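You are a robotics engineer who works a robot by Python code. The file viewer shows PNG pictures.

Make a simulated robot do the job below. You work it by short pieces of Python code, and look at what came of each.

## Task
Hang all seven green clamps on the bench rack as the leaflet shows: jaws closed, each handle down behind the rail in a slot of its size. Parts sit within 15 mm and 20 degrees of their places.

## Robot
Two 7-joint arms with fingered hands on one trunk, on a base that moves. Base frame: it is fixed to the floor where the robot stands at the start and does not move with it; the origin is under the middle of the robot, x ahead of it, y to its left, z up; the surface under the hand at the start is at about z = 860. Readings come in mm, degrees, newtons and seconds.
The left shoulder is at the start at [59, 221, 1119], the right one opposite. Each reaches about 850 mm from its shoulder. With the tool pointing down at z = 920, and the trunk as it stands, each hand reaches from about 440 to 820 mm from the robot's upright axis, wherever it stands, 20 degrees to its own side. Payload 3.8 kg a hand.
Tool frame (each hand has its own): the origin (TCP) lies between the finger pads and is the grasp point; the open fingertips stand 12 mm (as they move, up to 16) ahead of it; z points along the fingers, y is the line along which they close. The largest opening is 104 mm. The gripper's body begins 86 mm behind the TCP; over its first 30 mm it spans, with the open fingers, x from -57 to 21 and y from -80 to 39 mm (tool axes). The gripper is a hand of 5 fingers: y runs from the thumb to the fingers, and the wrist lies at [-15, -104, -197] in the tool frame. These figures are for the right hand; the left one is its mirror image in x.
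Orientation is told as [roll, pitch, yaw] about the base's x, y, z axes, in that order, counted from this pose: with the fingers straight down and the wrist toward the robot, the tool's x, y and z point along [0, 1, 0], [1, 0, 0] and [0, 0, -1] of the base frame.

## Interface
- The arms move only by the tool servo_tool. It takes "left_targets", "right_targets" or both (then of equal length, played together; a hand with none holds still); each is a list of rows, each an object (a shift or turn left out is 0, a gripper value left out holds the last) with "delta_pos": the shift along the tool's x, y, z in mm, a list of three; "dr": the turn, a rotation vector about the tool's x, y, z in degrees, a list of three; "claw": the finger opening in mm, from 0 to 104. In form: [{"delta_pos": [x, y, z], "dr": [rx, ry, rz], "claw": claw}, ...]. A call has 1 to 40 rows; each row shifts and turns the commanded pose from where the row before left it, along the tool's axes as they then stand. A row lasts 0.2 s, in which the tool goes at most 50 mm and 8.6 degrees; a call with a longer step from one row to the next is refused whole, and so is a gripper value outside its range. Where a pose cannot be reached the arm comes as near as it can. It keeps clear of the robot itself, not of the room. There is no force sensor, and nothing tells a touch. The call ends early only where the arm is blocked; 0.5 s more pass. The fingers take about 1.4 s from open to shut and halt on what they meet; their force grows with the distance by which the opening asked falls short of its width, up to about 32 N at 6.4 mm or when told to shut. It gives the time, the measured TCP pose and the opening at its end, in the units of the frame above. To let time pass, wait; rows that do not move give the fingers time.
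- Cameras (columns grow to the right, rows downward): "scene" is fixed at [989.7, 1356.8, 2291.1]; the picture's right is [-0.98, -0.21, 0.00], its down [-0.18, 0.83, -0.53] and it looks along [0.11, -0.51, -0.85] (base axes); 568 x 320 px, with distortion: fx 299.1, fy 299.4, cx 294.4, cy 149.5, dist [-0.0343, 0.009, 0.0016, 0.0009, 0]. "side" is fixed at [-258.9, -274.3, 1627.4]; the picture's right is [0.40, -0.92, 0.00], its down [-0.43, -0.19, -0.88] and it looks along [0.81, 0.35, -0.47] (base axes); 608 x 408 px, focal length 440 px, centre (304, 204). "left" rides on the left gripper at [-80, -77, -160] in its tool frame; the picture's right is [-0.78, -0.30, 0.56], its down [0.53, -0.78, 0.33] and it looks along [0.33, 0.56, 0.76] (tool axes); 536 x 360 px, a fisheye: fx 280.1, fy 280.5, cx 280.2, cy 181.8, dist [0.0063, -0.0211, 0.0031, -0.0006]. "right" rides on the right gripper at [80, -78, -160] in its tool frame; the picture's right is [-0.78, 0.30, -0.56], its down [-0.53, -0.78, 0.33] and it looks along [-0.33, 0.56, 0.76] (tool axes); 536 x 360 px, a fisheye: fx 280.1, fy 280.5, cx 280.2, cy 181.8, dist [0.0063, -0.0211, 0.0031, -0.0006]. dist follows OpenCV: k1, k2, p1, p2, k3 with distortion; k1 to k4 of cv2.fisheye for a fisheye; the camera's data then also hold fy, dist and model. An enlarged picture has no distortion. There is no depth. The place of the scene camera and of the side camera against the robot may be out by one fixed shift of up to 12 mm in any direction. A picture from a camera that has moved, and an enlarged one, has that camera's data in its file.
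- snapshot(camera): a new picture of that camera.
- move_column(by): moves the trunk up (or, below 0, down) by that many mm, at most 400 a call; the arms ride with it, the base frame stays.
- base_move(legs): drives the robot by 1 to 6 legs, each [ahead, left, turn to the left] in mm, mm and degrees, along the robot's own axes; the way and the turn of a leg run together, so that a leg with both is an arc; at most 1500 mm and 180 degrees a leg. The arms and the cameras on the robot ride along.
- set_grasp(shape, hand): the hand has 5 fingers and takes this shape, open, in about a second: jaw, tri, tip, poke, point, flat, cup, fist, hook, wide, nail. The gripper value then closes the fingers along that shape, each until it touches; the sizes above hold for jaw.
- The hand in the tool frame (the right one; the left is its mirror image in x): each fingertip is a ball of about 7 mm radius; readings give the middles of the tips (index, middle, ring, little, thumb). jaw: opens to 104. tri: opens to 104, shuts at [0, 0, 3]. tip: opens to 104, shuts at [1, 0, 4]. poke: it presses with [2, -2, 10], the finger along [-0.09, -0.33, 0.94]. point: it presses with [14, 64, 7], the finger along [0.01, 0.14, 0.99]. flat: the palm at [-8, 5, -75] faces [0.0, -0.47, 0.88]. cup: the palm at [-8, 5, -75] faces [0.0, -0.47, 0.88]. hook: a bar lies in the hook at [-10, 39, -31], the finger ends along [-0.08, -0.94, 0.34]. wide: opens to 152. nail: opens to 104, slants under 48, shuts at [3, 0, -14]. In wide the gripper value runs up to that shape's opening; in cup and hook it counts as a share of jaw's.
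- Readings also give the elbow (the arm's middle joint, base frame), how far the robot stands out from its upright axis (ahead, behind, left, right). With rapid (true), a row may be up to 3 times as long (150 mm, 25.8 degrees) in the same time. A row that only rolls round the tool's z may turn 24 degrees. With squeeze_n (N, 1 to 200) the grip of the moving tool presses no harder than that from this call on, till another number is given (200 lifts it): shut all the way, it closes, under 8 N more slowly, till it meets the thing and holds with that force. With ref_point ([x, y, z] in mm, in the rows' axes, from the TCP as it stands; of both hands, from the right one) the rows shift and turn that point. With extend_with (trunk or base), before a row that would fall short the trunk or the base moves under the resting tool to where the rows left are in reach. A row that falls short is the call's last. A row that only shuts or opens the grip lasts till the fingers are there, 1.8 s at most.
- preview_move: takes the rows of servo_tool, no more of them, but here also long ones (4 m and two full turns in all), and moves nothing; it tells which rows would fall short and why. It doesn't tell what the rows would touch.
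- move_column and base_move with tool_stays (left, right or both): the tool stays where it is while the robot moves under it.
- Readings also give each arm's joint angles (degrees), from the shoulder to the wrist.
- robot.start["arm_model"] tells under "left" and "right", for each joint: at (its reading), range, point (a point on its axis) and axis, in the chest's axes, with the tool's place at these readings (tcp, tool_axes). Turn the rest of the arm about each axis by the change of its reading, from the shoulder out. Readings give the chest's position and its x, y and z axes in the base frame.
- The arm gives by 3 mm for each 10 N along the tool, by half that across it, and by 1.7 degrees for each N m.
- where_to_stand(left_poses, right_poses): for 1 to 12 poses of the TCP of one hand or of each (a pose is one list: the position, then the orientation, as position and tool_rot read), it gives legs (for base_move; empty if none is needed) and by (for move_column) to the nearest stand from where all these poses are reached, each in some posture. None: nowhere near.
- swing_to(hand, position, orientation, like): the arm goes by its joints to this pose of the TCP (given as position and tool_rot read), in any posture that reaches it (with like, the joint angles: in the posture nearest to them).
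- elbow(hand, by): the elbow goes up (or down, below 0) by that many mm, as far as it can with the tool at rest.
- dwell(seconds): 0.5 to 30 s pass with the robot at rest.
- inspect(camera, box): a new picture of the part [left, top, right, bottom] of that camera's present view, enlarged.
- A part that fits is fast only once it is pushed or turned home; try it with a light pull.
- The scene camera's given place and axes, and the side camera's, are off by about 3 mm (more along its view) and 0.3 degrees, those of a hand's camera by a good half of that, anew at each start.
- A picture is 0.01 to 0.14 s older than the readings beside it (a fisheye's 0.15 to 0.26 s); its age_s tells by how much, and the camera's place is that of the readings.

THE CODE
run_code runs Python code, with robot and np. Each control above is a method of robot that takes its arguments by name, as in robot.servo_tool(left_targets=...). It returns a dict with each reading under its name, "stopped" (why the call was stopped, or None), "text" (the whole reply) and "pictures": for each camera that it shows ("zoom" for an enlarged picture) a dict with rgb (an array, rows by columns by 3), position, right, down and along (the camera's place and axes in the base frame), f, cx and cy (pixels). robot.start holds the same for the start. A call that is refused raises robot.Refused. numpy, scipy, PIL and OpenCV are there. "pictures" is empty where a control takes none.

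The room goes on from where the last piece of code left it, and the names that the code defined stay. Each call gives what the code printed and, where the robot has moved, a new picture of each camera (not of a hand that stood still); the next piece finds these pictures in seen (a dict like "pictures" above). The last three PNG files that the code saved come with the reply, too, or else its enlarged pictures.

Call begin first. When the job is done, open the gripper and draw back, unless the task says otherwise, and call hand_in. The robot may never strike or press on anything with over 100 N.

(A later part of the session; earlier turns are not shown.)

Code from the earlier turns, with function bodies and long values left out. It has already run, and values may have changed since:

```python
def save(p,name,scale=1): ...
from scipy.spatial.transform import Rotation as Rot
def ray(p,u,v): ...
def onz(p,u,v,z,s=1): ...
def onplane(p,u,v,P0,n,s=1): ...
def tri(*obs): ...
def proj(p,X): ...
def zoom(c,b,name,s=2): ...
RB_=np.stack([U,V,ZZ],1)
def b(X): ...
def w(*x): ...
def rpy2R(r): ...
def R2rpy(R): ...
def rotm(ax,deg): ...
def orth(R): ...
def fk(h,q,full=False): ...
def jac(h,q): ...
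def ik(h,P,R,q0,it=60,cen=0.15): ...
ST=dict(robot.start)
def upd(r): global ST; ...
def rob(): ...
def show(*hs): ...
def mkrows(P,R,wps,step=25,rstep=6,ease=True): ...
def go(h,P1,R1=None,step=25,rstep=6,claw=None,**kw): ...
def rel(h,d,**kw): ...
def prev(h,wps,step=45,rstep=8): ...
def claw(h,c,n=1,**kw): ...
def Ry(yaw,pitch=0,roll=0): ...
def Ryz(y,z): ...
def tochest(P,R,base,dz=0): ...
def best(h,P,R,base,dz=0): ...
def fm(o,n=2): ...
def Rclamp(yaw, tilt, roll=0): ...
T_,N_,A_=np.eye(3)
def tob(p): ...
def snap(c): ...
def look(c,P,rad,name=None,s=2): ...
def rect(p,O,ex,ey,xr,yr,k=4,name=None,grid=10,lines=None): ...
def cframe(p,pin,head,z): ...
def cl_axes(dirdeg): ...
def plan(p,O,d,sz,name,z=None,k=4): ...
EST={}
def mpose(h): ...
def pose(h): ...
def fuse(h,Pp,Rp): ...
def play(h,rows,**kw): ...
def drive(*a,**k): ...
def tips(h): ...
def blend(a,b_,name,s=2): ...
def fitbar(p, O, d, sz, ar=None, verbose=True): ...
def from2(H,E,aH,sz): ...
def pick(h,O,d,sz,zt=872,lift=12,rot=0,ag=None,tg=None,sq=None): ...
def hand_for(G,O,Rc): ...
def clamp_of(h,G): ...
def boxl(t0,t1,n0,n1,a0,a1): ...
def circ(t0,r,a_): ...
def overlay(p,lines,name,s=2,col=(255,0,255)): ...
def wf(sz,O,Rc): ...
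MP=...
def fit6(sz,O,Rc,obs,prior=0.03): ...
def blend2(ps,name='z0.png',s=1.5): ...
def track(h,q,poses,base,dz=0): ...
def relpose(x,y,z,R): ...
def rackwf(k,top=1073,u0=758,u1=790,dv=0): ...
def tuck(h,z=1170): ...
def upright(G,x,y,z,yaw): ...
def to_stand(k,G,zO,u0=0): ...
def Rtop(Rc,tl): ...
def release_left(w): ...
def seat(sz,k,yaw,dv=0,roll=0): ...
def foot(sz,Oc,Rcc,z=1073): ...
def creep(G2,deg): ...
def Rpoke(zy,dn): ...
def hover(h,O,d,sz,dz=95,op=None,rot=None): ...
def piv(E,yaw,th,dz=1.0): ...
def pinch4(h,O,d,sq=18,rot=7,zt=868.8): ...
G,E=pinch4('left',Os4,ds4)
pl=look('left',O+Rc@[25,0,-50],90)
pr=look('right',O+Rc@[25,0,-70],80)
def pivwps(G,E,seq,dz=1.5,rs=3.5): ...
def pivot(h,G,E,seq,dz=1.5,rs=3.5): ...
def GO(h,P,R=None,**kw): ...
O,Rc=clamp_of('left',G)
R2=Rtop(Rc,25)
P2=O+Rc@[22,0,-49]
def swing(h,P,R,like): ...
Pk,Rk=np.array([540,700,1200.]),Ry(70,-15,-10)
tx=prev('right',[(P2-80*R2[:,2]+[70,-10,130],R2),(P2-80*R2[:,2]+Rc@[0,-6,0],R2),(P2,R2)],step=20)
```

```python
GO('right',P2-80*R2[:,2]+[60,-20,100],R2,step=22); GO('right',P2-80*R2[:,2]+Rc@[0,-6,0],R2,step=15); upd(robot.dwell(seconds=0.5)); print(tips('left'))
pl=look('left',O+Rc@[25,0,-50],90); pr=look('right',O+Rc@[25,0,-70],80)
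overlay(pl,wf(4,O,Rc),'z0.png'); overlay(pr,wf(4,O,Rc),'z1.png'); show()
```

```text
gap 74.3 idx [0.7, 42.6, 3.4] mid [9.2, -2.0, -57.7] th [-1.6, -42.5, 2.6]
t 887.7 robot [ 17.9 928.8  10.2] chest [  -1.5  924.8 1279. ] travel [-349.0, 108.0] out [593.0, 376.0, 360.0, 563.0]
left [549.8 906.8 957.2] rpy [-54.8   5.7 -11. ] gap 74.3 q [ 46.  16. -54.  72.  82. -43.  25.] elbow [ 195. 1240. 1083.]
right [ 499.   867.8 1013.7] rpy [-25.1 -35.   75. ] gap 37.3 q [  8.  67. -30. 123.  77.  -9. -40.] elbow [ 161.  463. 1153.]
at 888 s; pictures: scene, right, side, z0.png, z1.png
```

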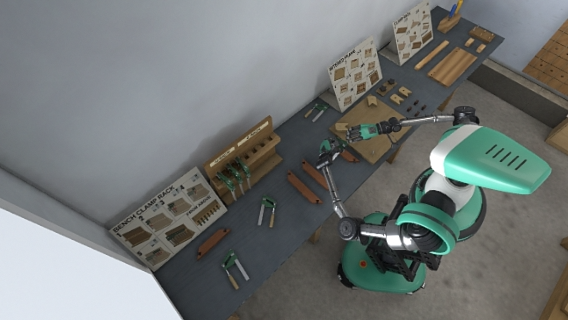

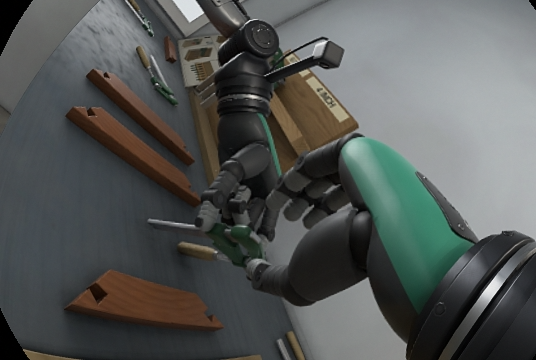

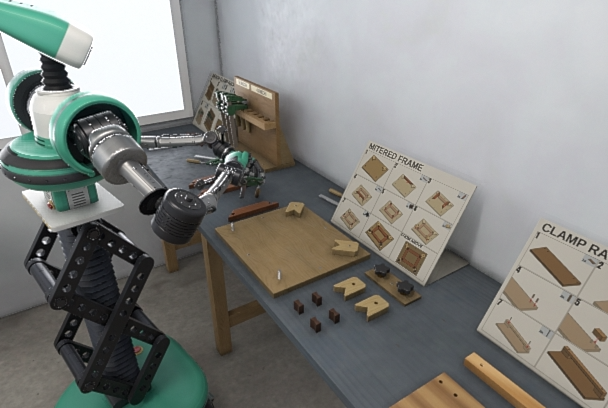

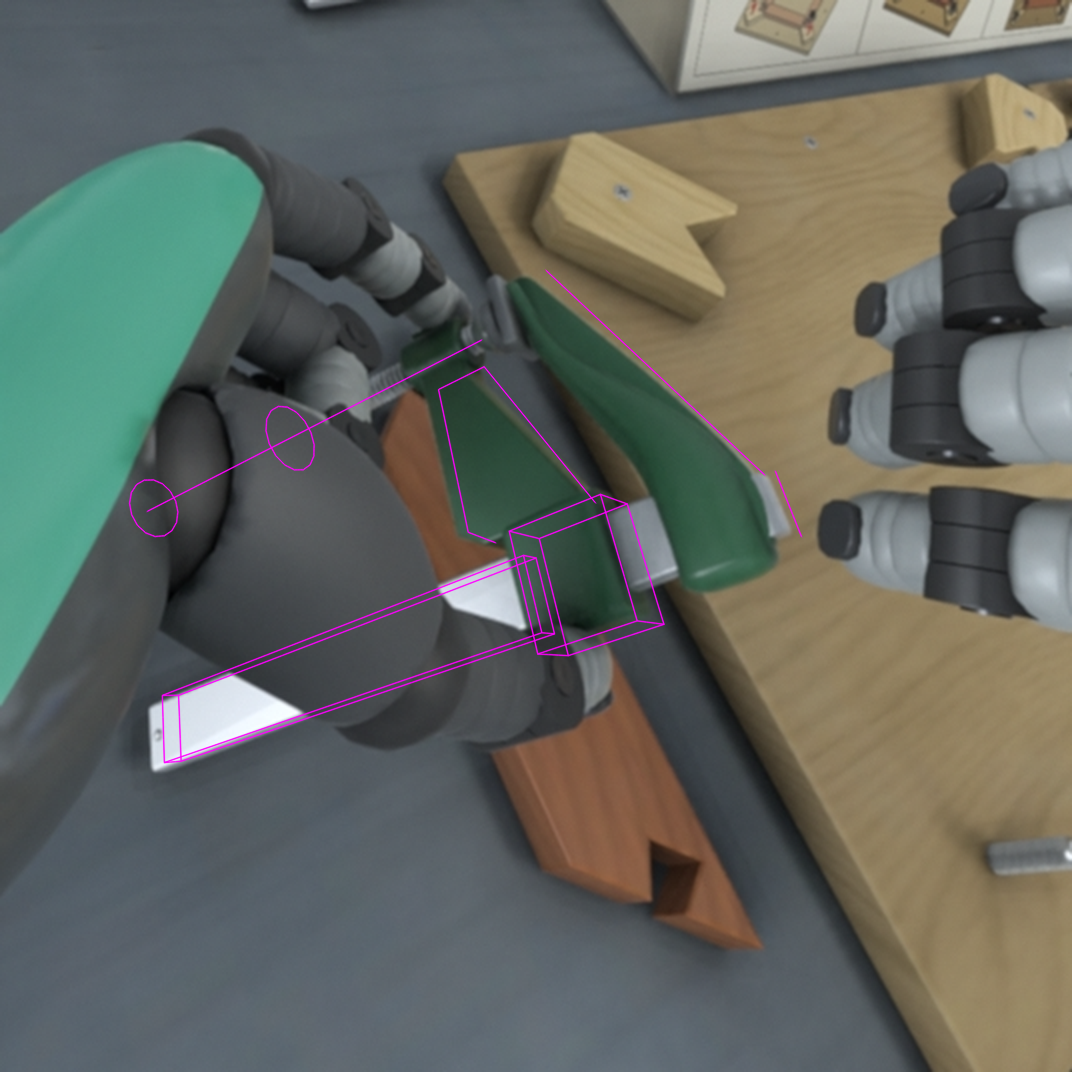

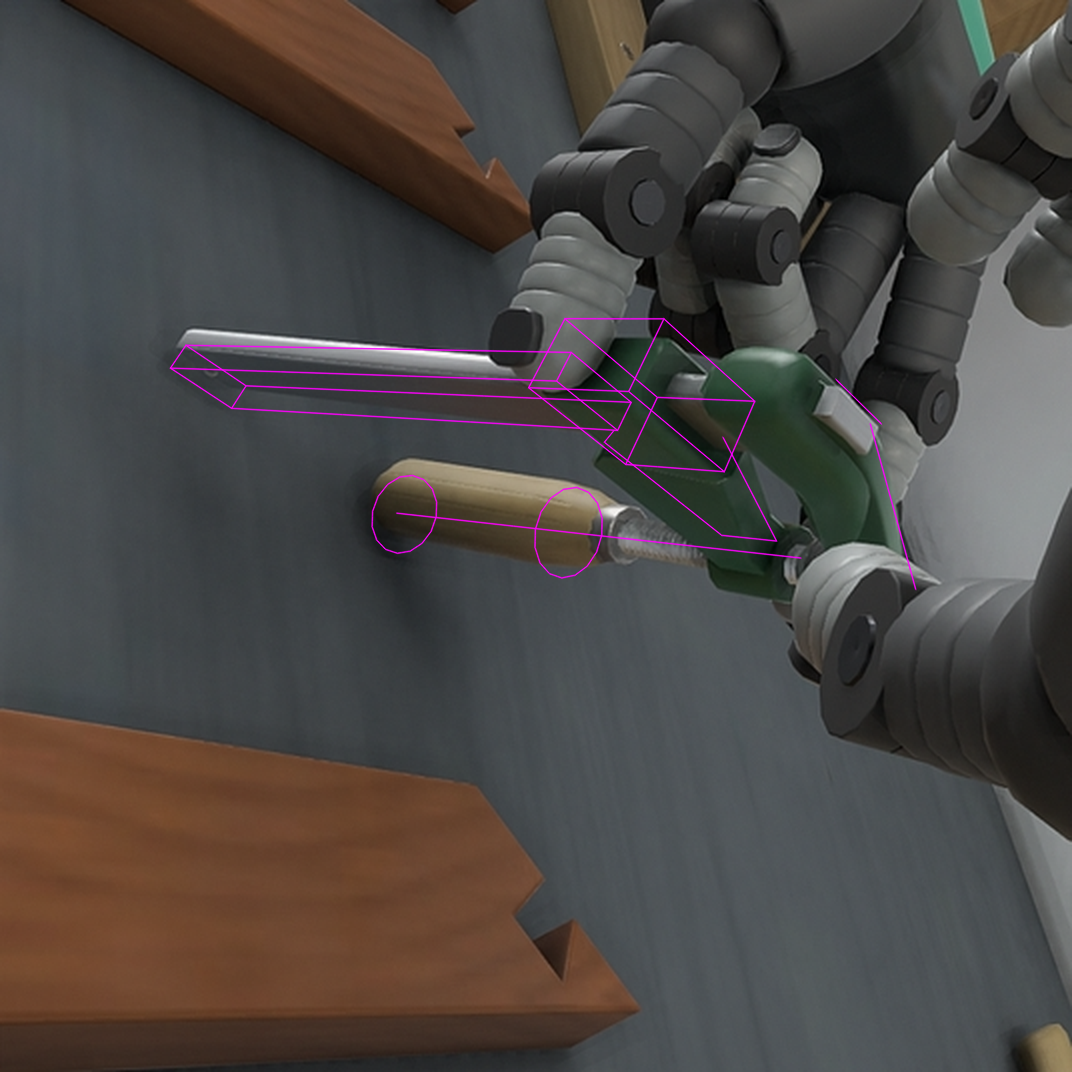

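```python
obs=[(pl,'top',772,506),(pl,'pad',505,315),(pl,'pin+',158,735),(pr,'top',848,418),(pr,'pin-',211,372),(pr,'fer',615,533),(pr,'hc',405,497)]
O1,R1=fit6(4,O,Rc,obs,prior=0.02); print(np.degrees(Rot.from_matrix(Rc.T@R1).as_rotvec()),Rc.T@(O1-O))
P,R=pose('left'); print([R1.T@(P+R@ST['left_fingertips'][i]-O1) for i in (0,4)])
O,Rc=O1,R1; R2=Rtop(Rc,25); P2=O+Rc@[22,0,-49]
claw('right',28,n=2)
GO('right',P2-65*R2[:,2],R2,step=8,rstep=2); GO('right',P2-25*R2[:,2],R2,step=6); GO('right',P2,R2,step=4); print(pose('right')[0]-P2,tips('left'),tips('right'))
claw('right',14,n=1); claw('right',0,n=4,squeeze_n=22); print(ST['right_fingertips'],tips('right'),tips('left'))
pl=look('left',O+Rc@[25,0,-50],70); pr=look('right',O+Rc@[25,0,-60],70)
overlay(pl,wf(4,O,Rc),'z0.png'); overlay(pr,wf(4,O,Rc),'z1.png')
```

```text
O [516.8 881.8 995.1] rpy [ 36.6   0.7 -14.2] res [1.3 1.4 0.8 0.3 0.4 0.9 0.2]
[1.6 1.2 0.3] [ 2.  -1.3 -1.8]
[array([ 68.6,  -0.2, -54.4]), array([-15.8,   1.3, -43.5])]
[-0.2  0.5  1. ] gap 74.3 idx [0.7, 42.6, 3.4] mid [9.2, -2.0, -57.7] th [-1.6, -42.5, 2.6] gap 29.7 idx [5.9, 20.6, 3.8] mid [-11.6, 20.4, 3.1] th [0.3, -21.1, 1.9]
[[7.2, 7.9, 4.2], [-10.2, 8.3, 3.0], [-28.3, 8.5, -0.3], [-43.4, 5.9, -11.3], [1.1, -10.7, 2.9]] gap 3.2 idx [7.2, 7.9, 4.2] mid [-10.2, 8.3, 3.0] th [1.1, -10.7, 2.9] gap 74.2 idx [0.7, 42.6, 3.4] mid [9.2, -2.0, -57.7] th [-0.3, -44.4, 2.5]
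at 897 s; pictures: scene, right, side, z0.png, z1.png
```

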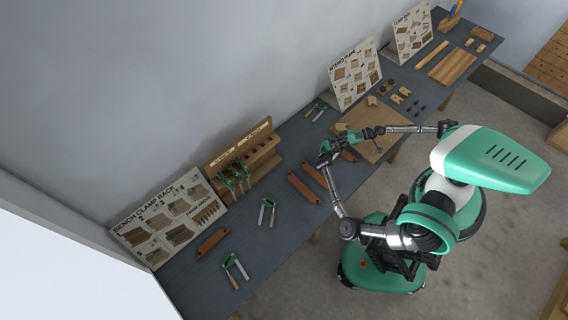

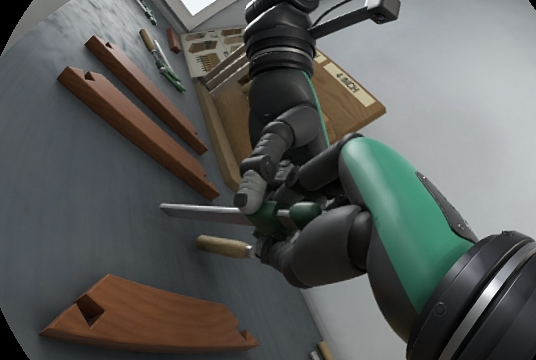

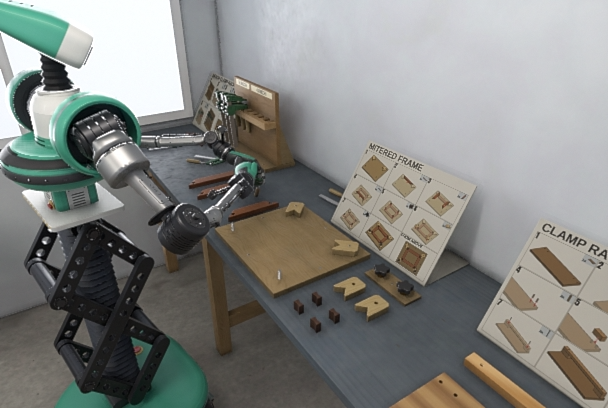

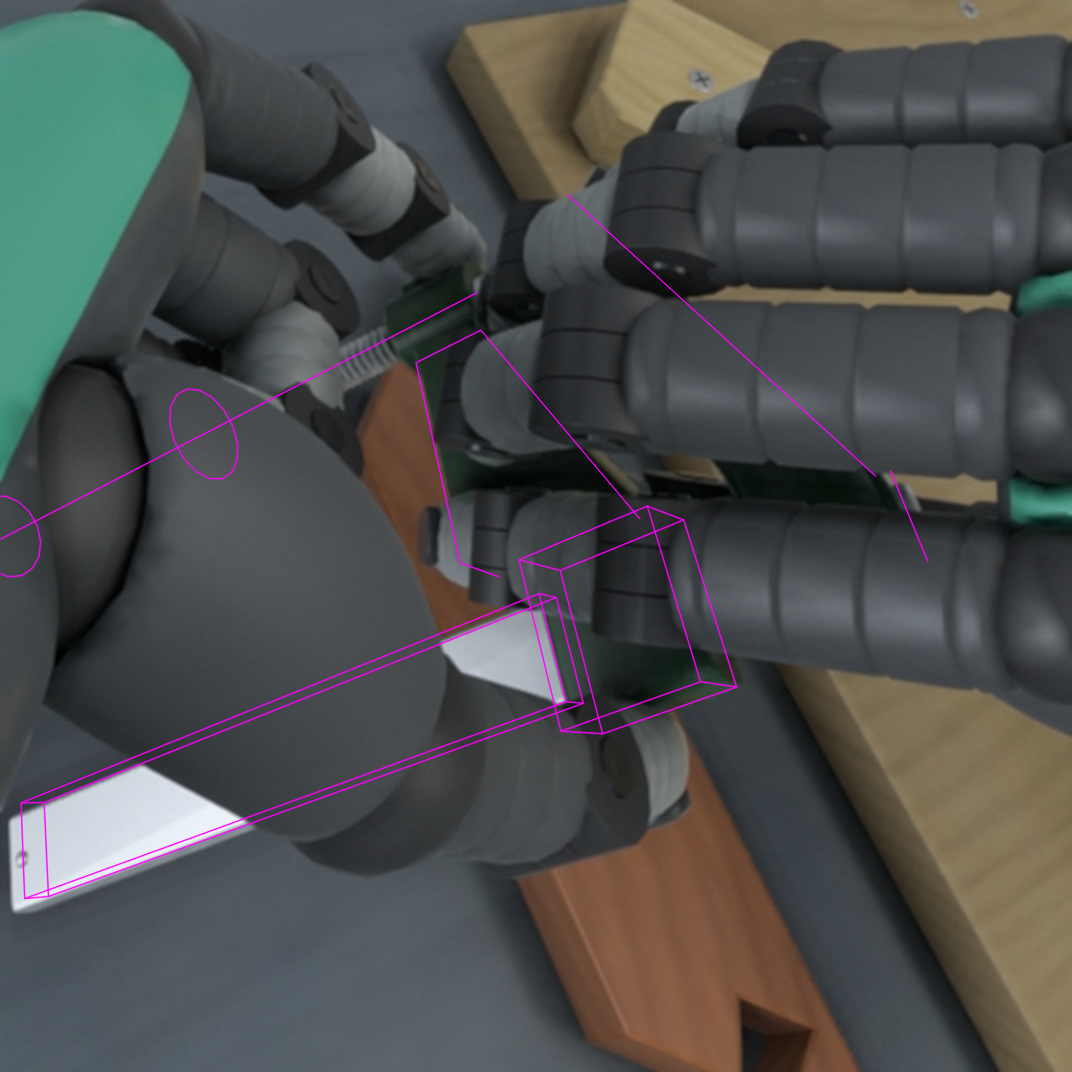

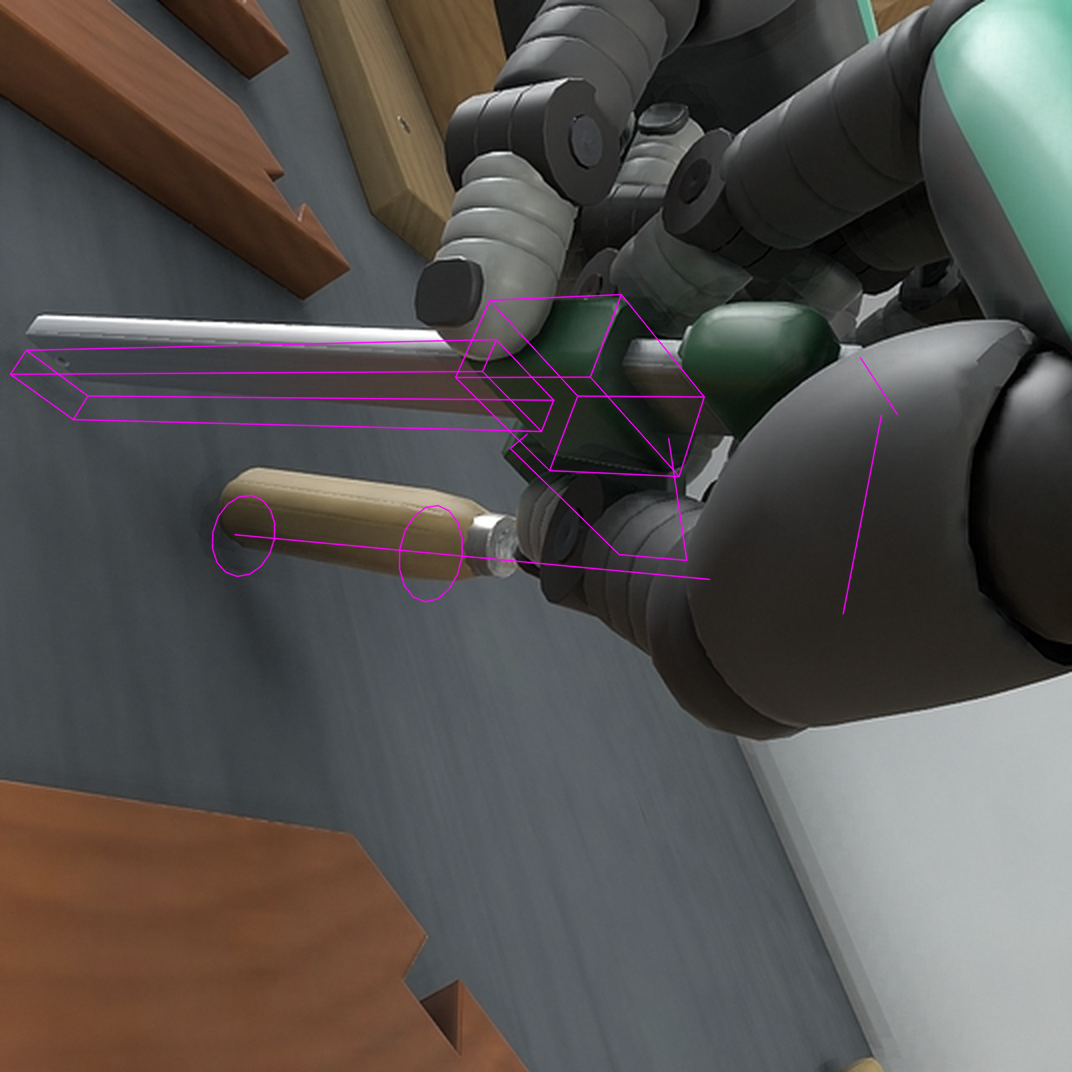

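```python
claw('left',80,n=2); claw('left',90,n=3); print(tips('left'),tips('right'))
rel('left',25*Rc[:,1],step=5); rel('left',80*Rc[:,1]+[0,20,20],step=15); print(tips('right'))
P,R=pose('right'); G2=(R.T@(O-P),R.T@Rc); p0=snap('right')
E2=O+Rc@[57.5,-7.5,-161]; print(E2)
GO('left',[430,1130,1130],pose('left')[1],step=20)
pivot('right',G2,E2,[(-15,54),(0,90)],dz=3,rs=3); print(tips('right')); p1=snap('right')
rel('right',[0,0,15],step=5); upd(robot.dwell(seconds=4)); print(tips('right')); p2=snap('right')
blend2([p0,p1,p2],'z2.png',1.4)
Oc,Rcc=clamp_of('right',G2)
pl=look('left',Oc+Rcc@[25,0,-80],110); pr=look('right',Oc+Rcc@[25,0,-90],90)
overlay(pl,wf(4,Oc,Rcc),'z0.png'); overlay(pr,wf(4,Oc,Rcc),'z1.png')
```

```text
gap 89.7 idx [-0.5, 52.3, 4.2] mid [8.4, -4.1, -48.7] th [-0.4, -52.4, 2.5] gap 3.2 idx [3.0, 9.2, 3.8] mid [-10.2, 8.3, 3.0] th [-1.3, -10.3, 2.6]
gap 2.9 idx [6.8, 10.4, 4.2] mid [-11.7, 9.1, 2.8] th [0.1, -9.4, 2.6]
[593.  955.3 860.7]
gap 3.1 idx [3.3, 10.1, 4.1] mid [-12.0, 8.4, 2.9] th [-1.3, -9.4, 2.8]
gap 0.1 idx [5.9, 5.7, 4.2] mid [-12.4, 8.4, 3.2] th [1.9, -7.0, 2.6]
at 916 s; pictures: scene, right, left, side, z2.png, z0.png, z1.png
```

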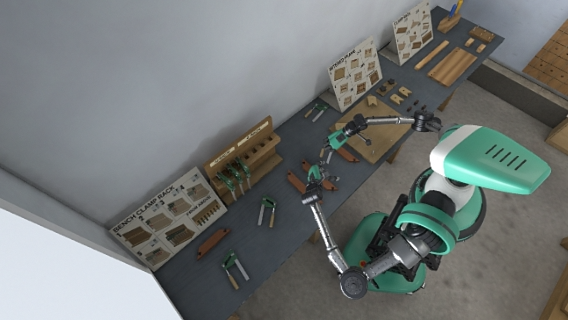

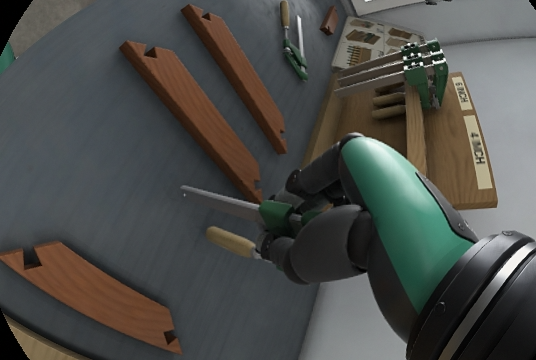

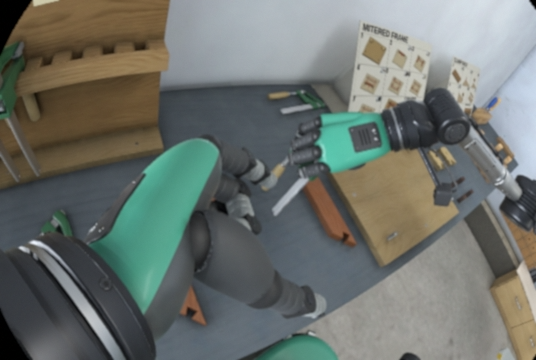

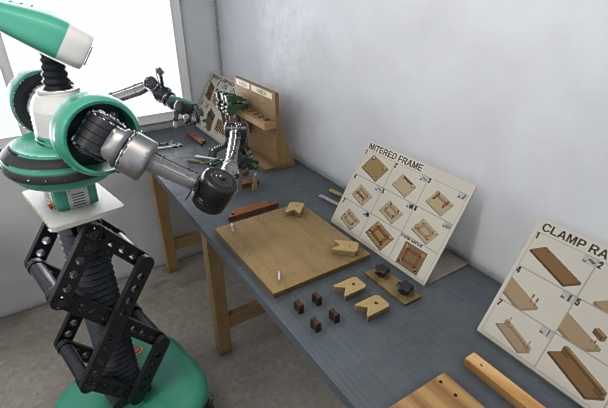

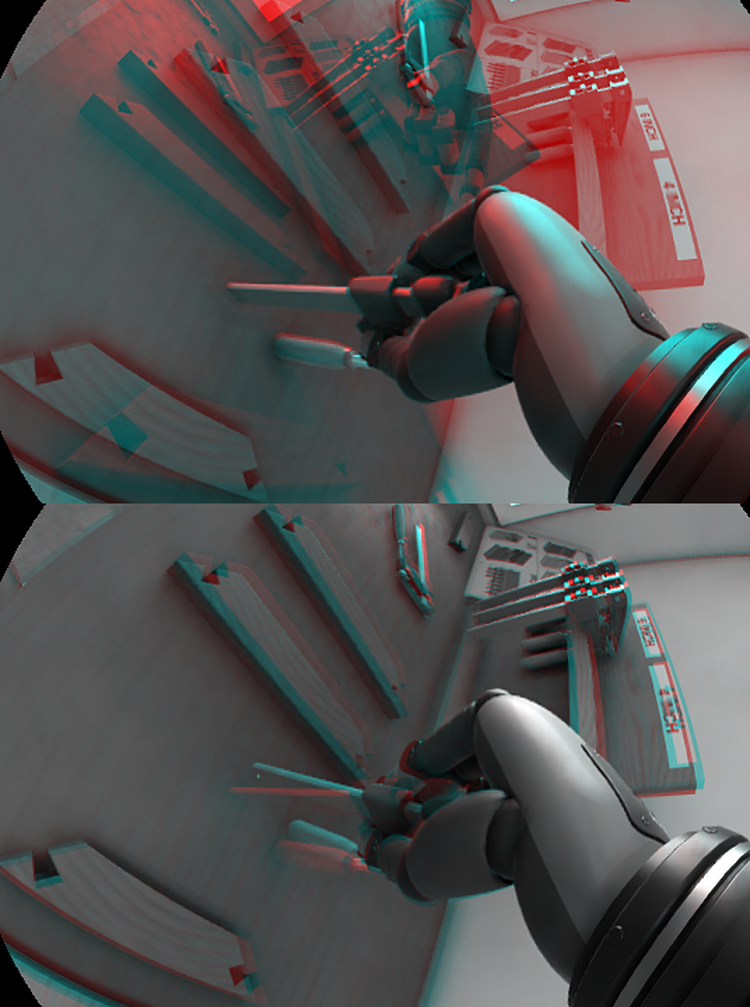

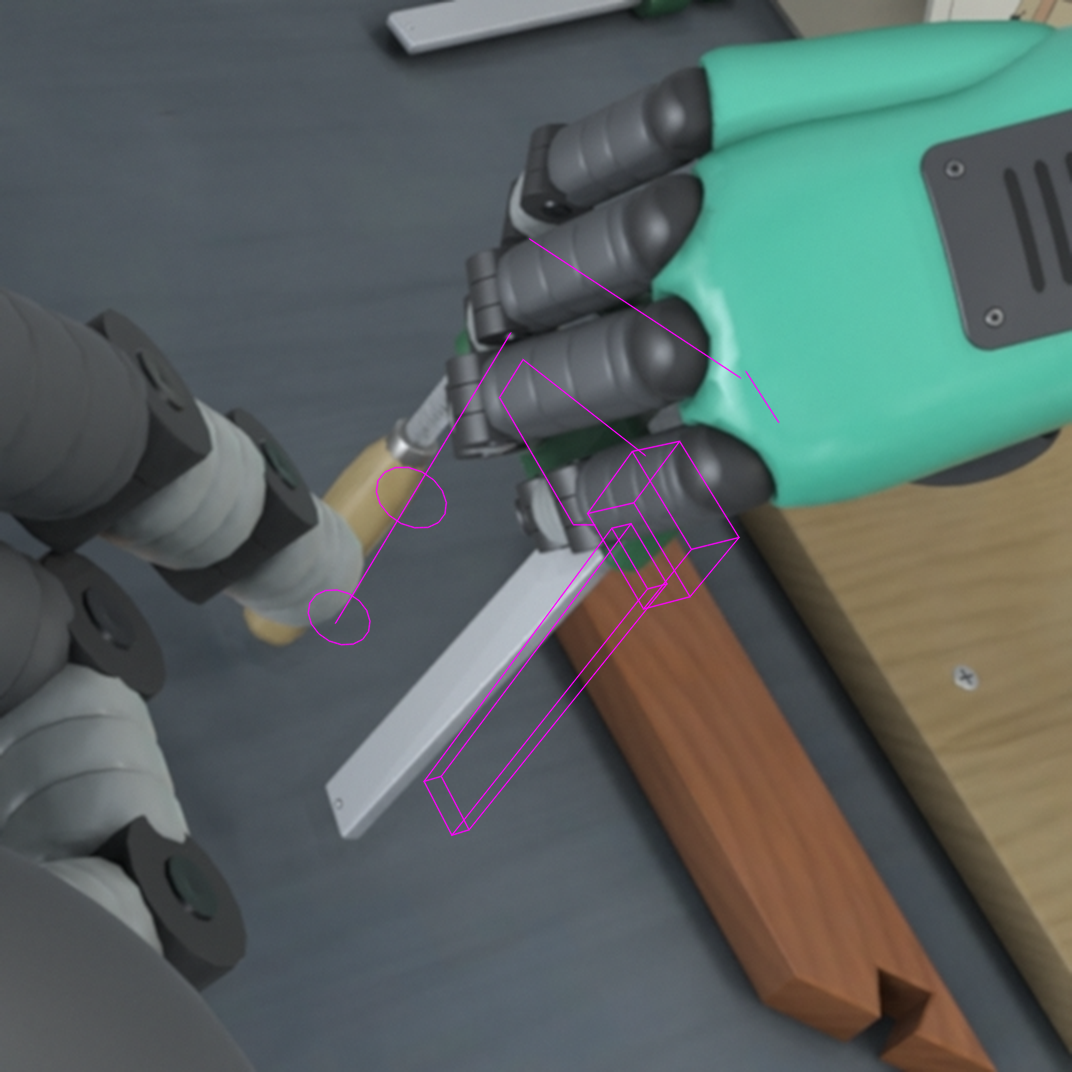

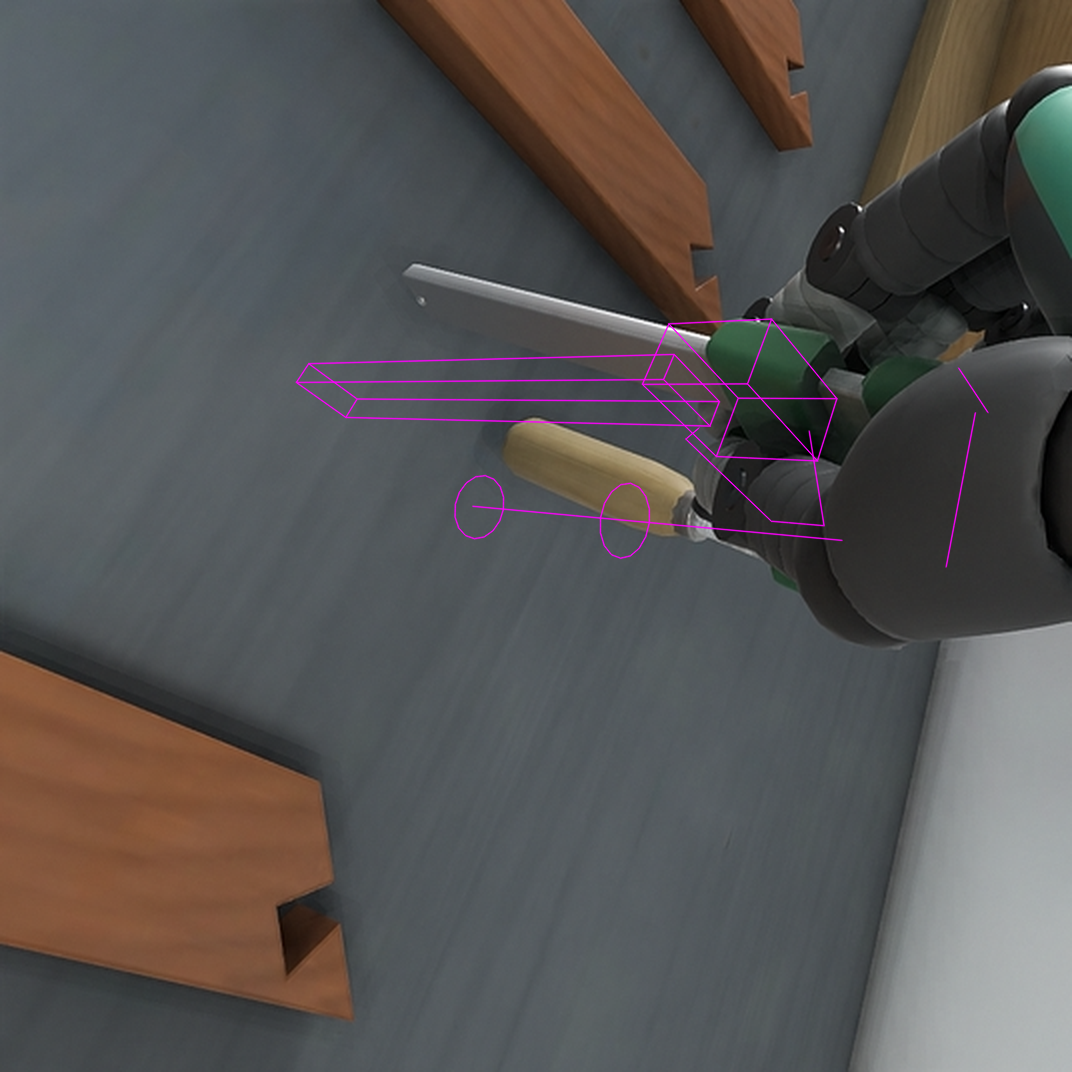

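```python
obs=[(pl,'pin+',339,803),(pl,'fer',413,440),(pl,'hc',275,618),(pr,'pin-',421,300),(pr,'fer',697,520),(pr,'hc',528,447)]
O1,R1=fit6(4,Oc,Rcc,obs,prior=0.01); print(np.degrees(Rot.from_matrix(Rcc.T@R1).as_rotvec()),Rcc.T@(O1-Oc))
P,R=pose('right'); 
for i in range(5): print(i,R1.T@(P+R@ST['right_fingertips'][i]-O1))
print('hend',O1+R1@MP[4]['hend'],'bar end',O1+R1@[0,0,-158])
overlay(pl,wf(4,O1,R1),'z0.png'); overlay(pr,wf(4,O1,R1),'z1.png'); look('side',O1+R1@[25,0,-70],110,'z2.png');
```

```text
O [ 545.4  956.1 1041.8] rpy [ 12.8   5.5 -11.7] res [1.1 0.9 0.5 0.9 1.2 0.3]
[ 13.3   4.1 -12.4] [10.4 -6.6  4. ]
0 [ 10.3   2.3 -59.5]
1 [ 24.7  10.3 -51. ]
2 [ 35.9  11.1 -39.8]
3 [ 42.4  17.5 -22.3]
4 [ 15.5  -8.4 -53.4]
hend [593.8 983.1 877.1] bar end [538.1 993.3 888.5]
at 916 s; pictures: z0.png, z1.png, z2.png
```

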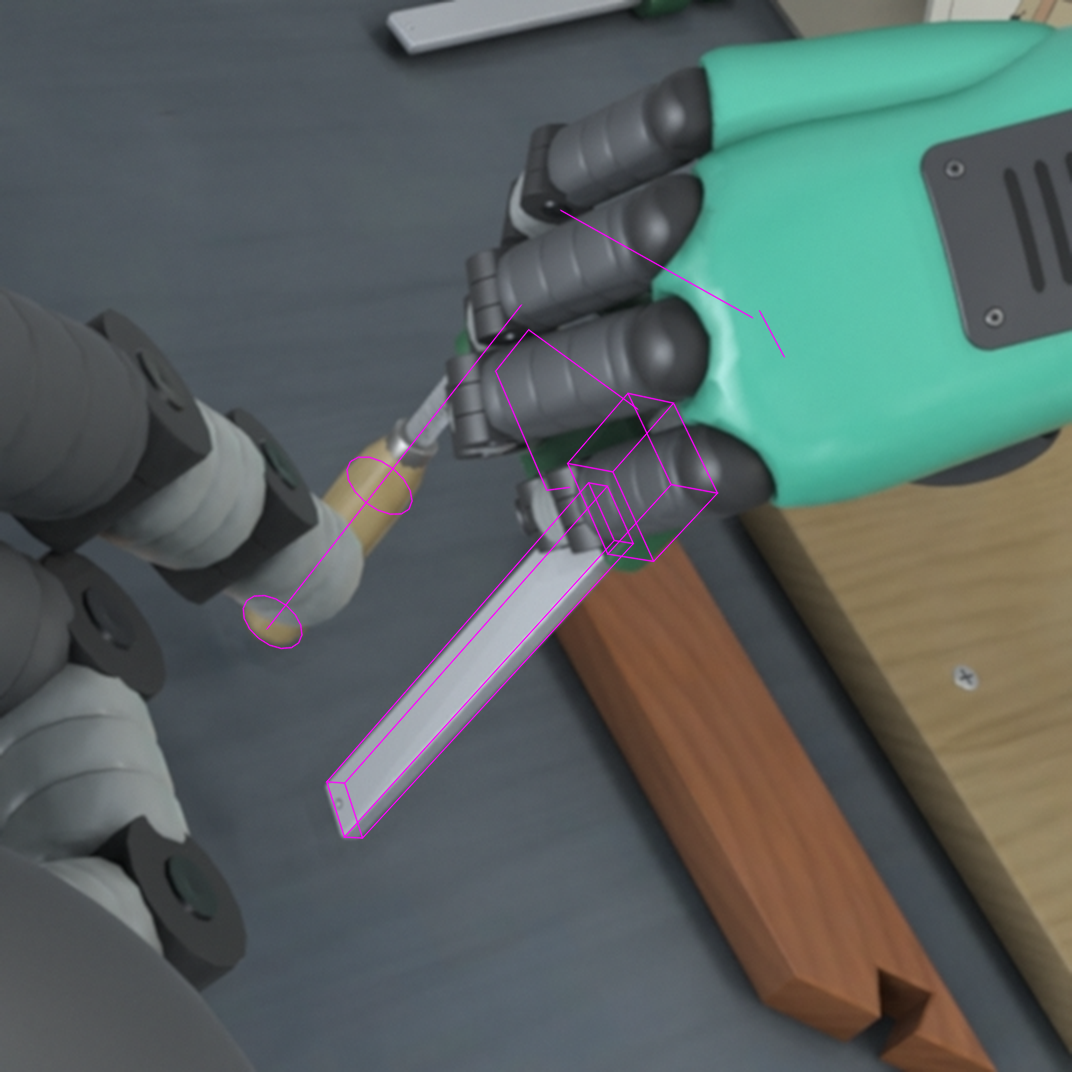

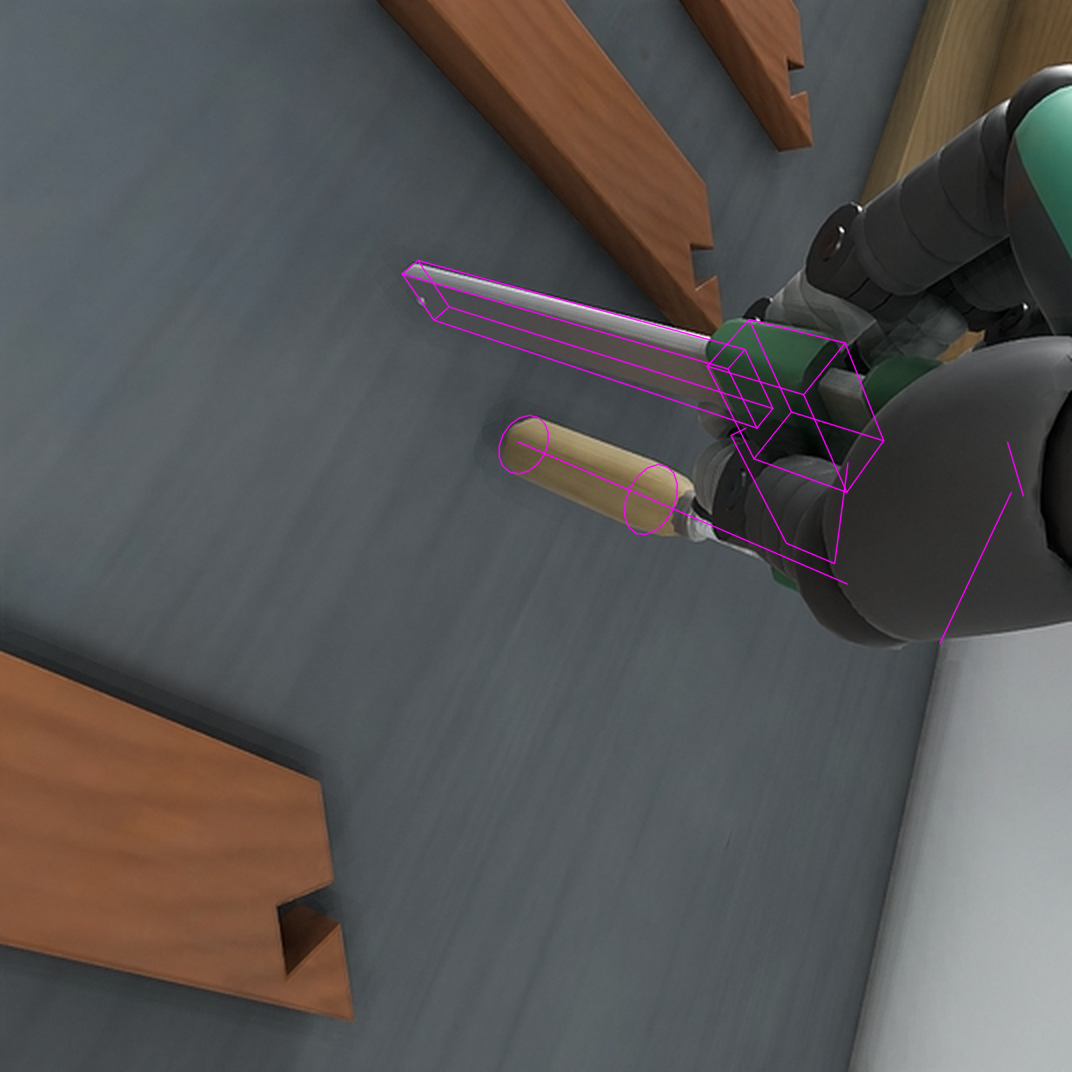

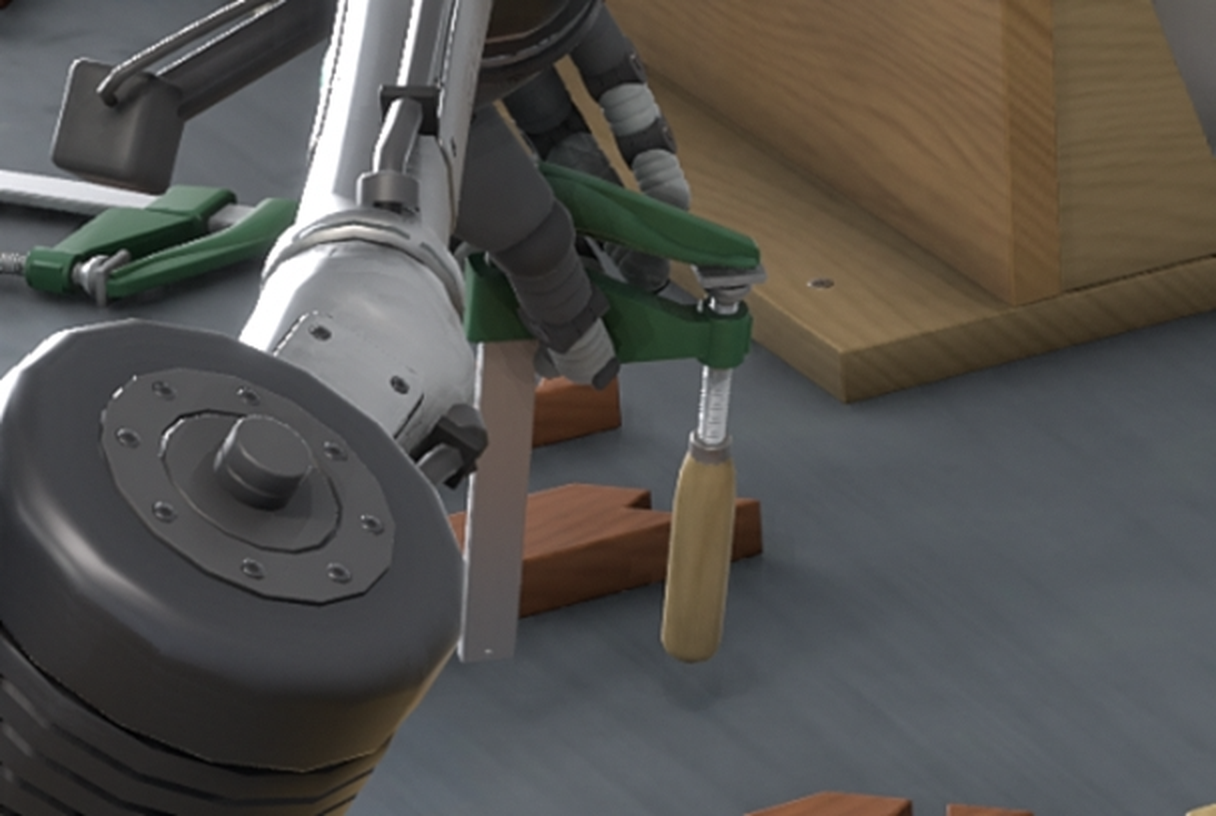

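```python
G2=(R.T@(O1-P),R.T@R1)
rel('right',[0,0,-15.5],step=3); print(tips('right'))
O,Rc=clamp_of('right',G2)
def lpinch_pose(O,Rc,rot=7): 
    return O+Rc@[27,2.5,-52], Rc@Ryz(rotm(N_,rot)@T_,-N_)
PL,RL=lpinch_pose(O,Rc); print(np.degrees(Rot.from_matrix(RL.T@hand_for(G,O,Rc)[1]).as_rotvec()),PL-hand_for(G,O,Rc)[0])
claw('left',92,n=1)
tx=prev('left',[(PL+110*Rc[:,1]+[0,0,20],RL),(PL+35*Rc[:,1],RL),(PL,RL)],step=20); print(tx[:300]); assert 'every row' in tx
GO('left',PL+110*Rc[:,1]+[0,0,20],RL,step=20); GO('left',PL+40*Rc[:,1],RL,step=10); upd(robot.dwell(seconds=0.5)); print(tips('right'))
pl=look('left',O+Rc@[25,0,-80],90); pr=look('right',O+Rc@[25,0,-80],80)
overlay(pl,wf(4,O,Rc),'z0.png'); overlay(pr,wf(4,O,Rc),'z1.png'); ps=look('side',O+Rc@[25,0,-70],110,'z2.png');
```

```text
gap 0.3 idx [6.1, 5.0, 3.3] mid [-11.0, 9.5, 4.7] th [0.8, -7.7, 2.8]
[-0.1 -0.  -0. ] [-0.6 -1.1 -0.6]
every row is in reach
left fingertips at the last pose, as now bent (base frame): [[1041.0, 459.0, 961.0], [1036.0, 535.0, 976.0], [1040.0, 548.0, 963.0], [1044.0, 556.0, 954.0], [965.0, 531.0, 984.0]]
gap 0.5 idx [6.4, 5.8, 4.0] mid [-10.1, 7.5, 4.4] th [0.8, -7.7, 2.8]
at 924 s; pictures: scene, right, left, side, z0.png, z1.png, z2.png
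```

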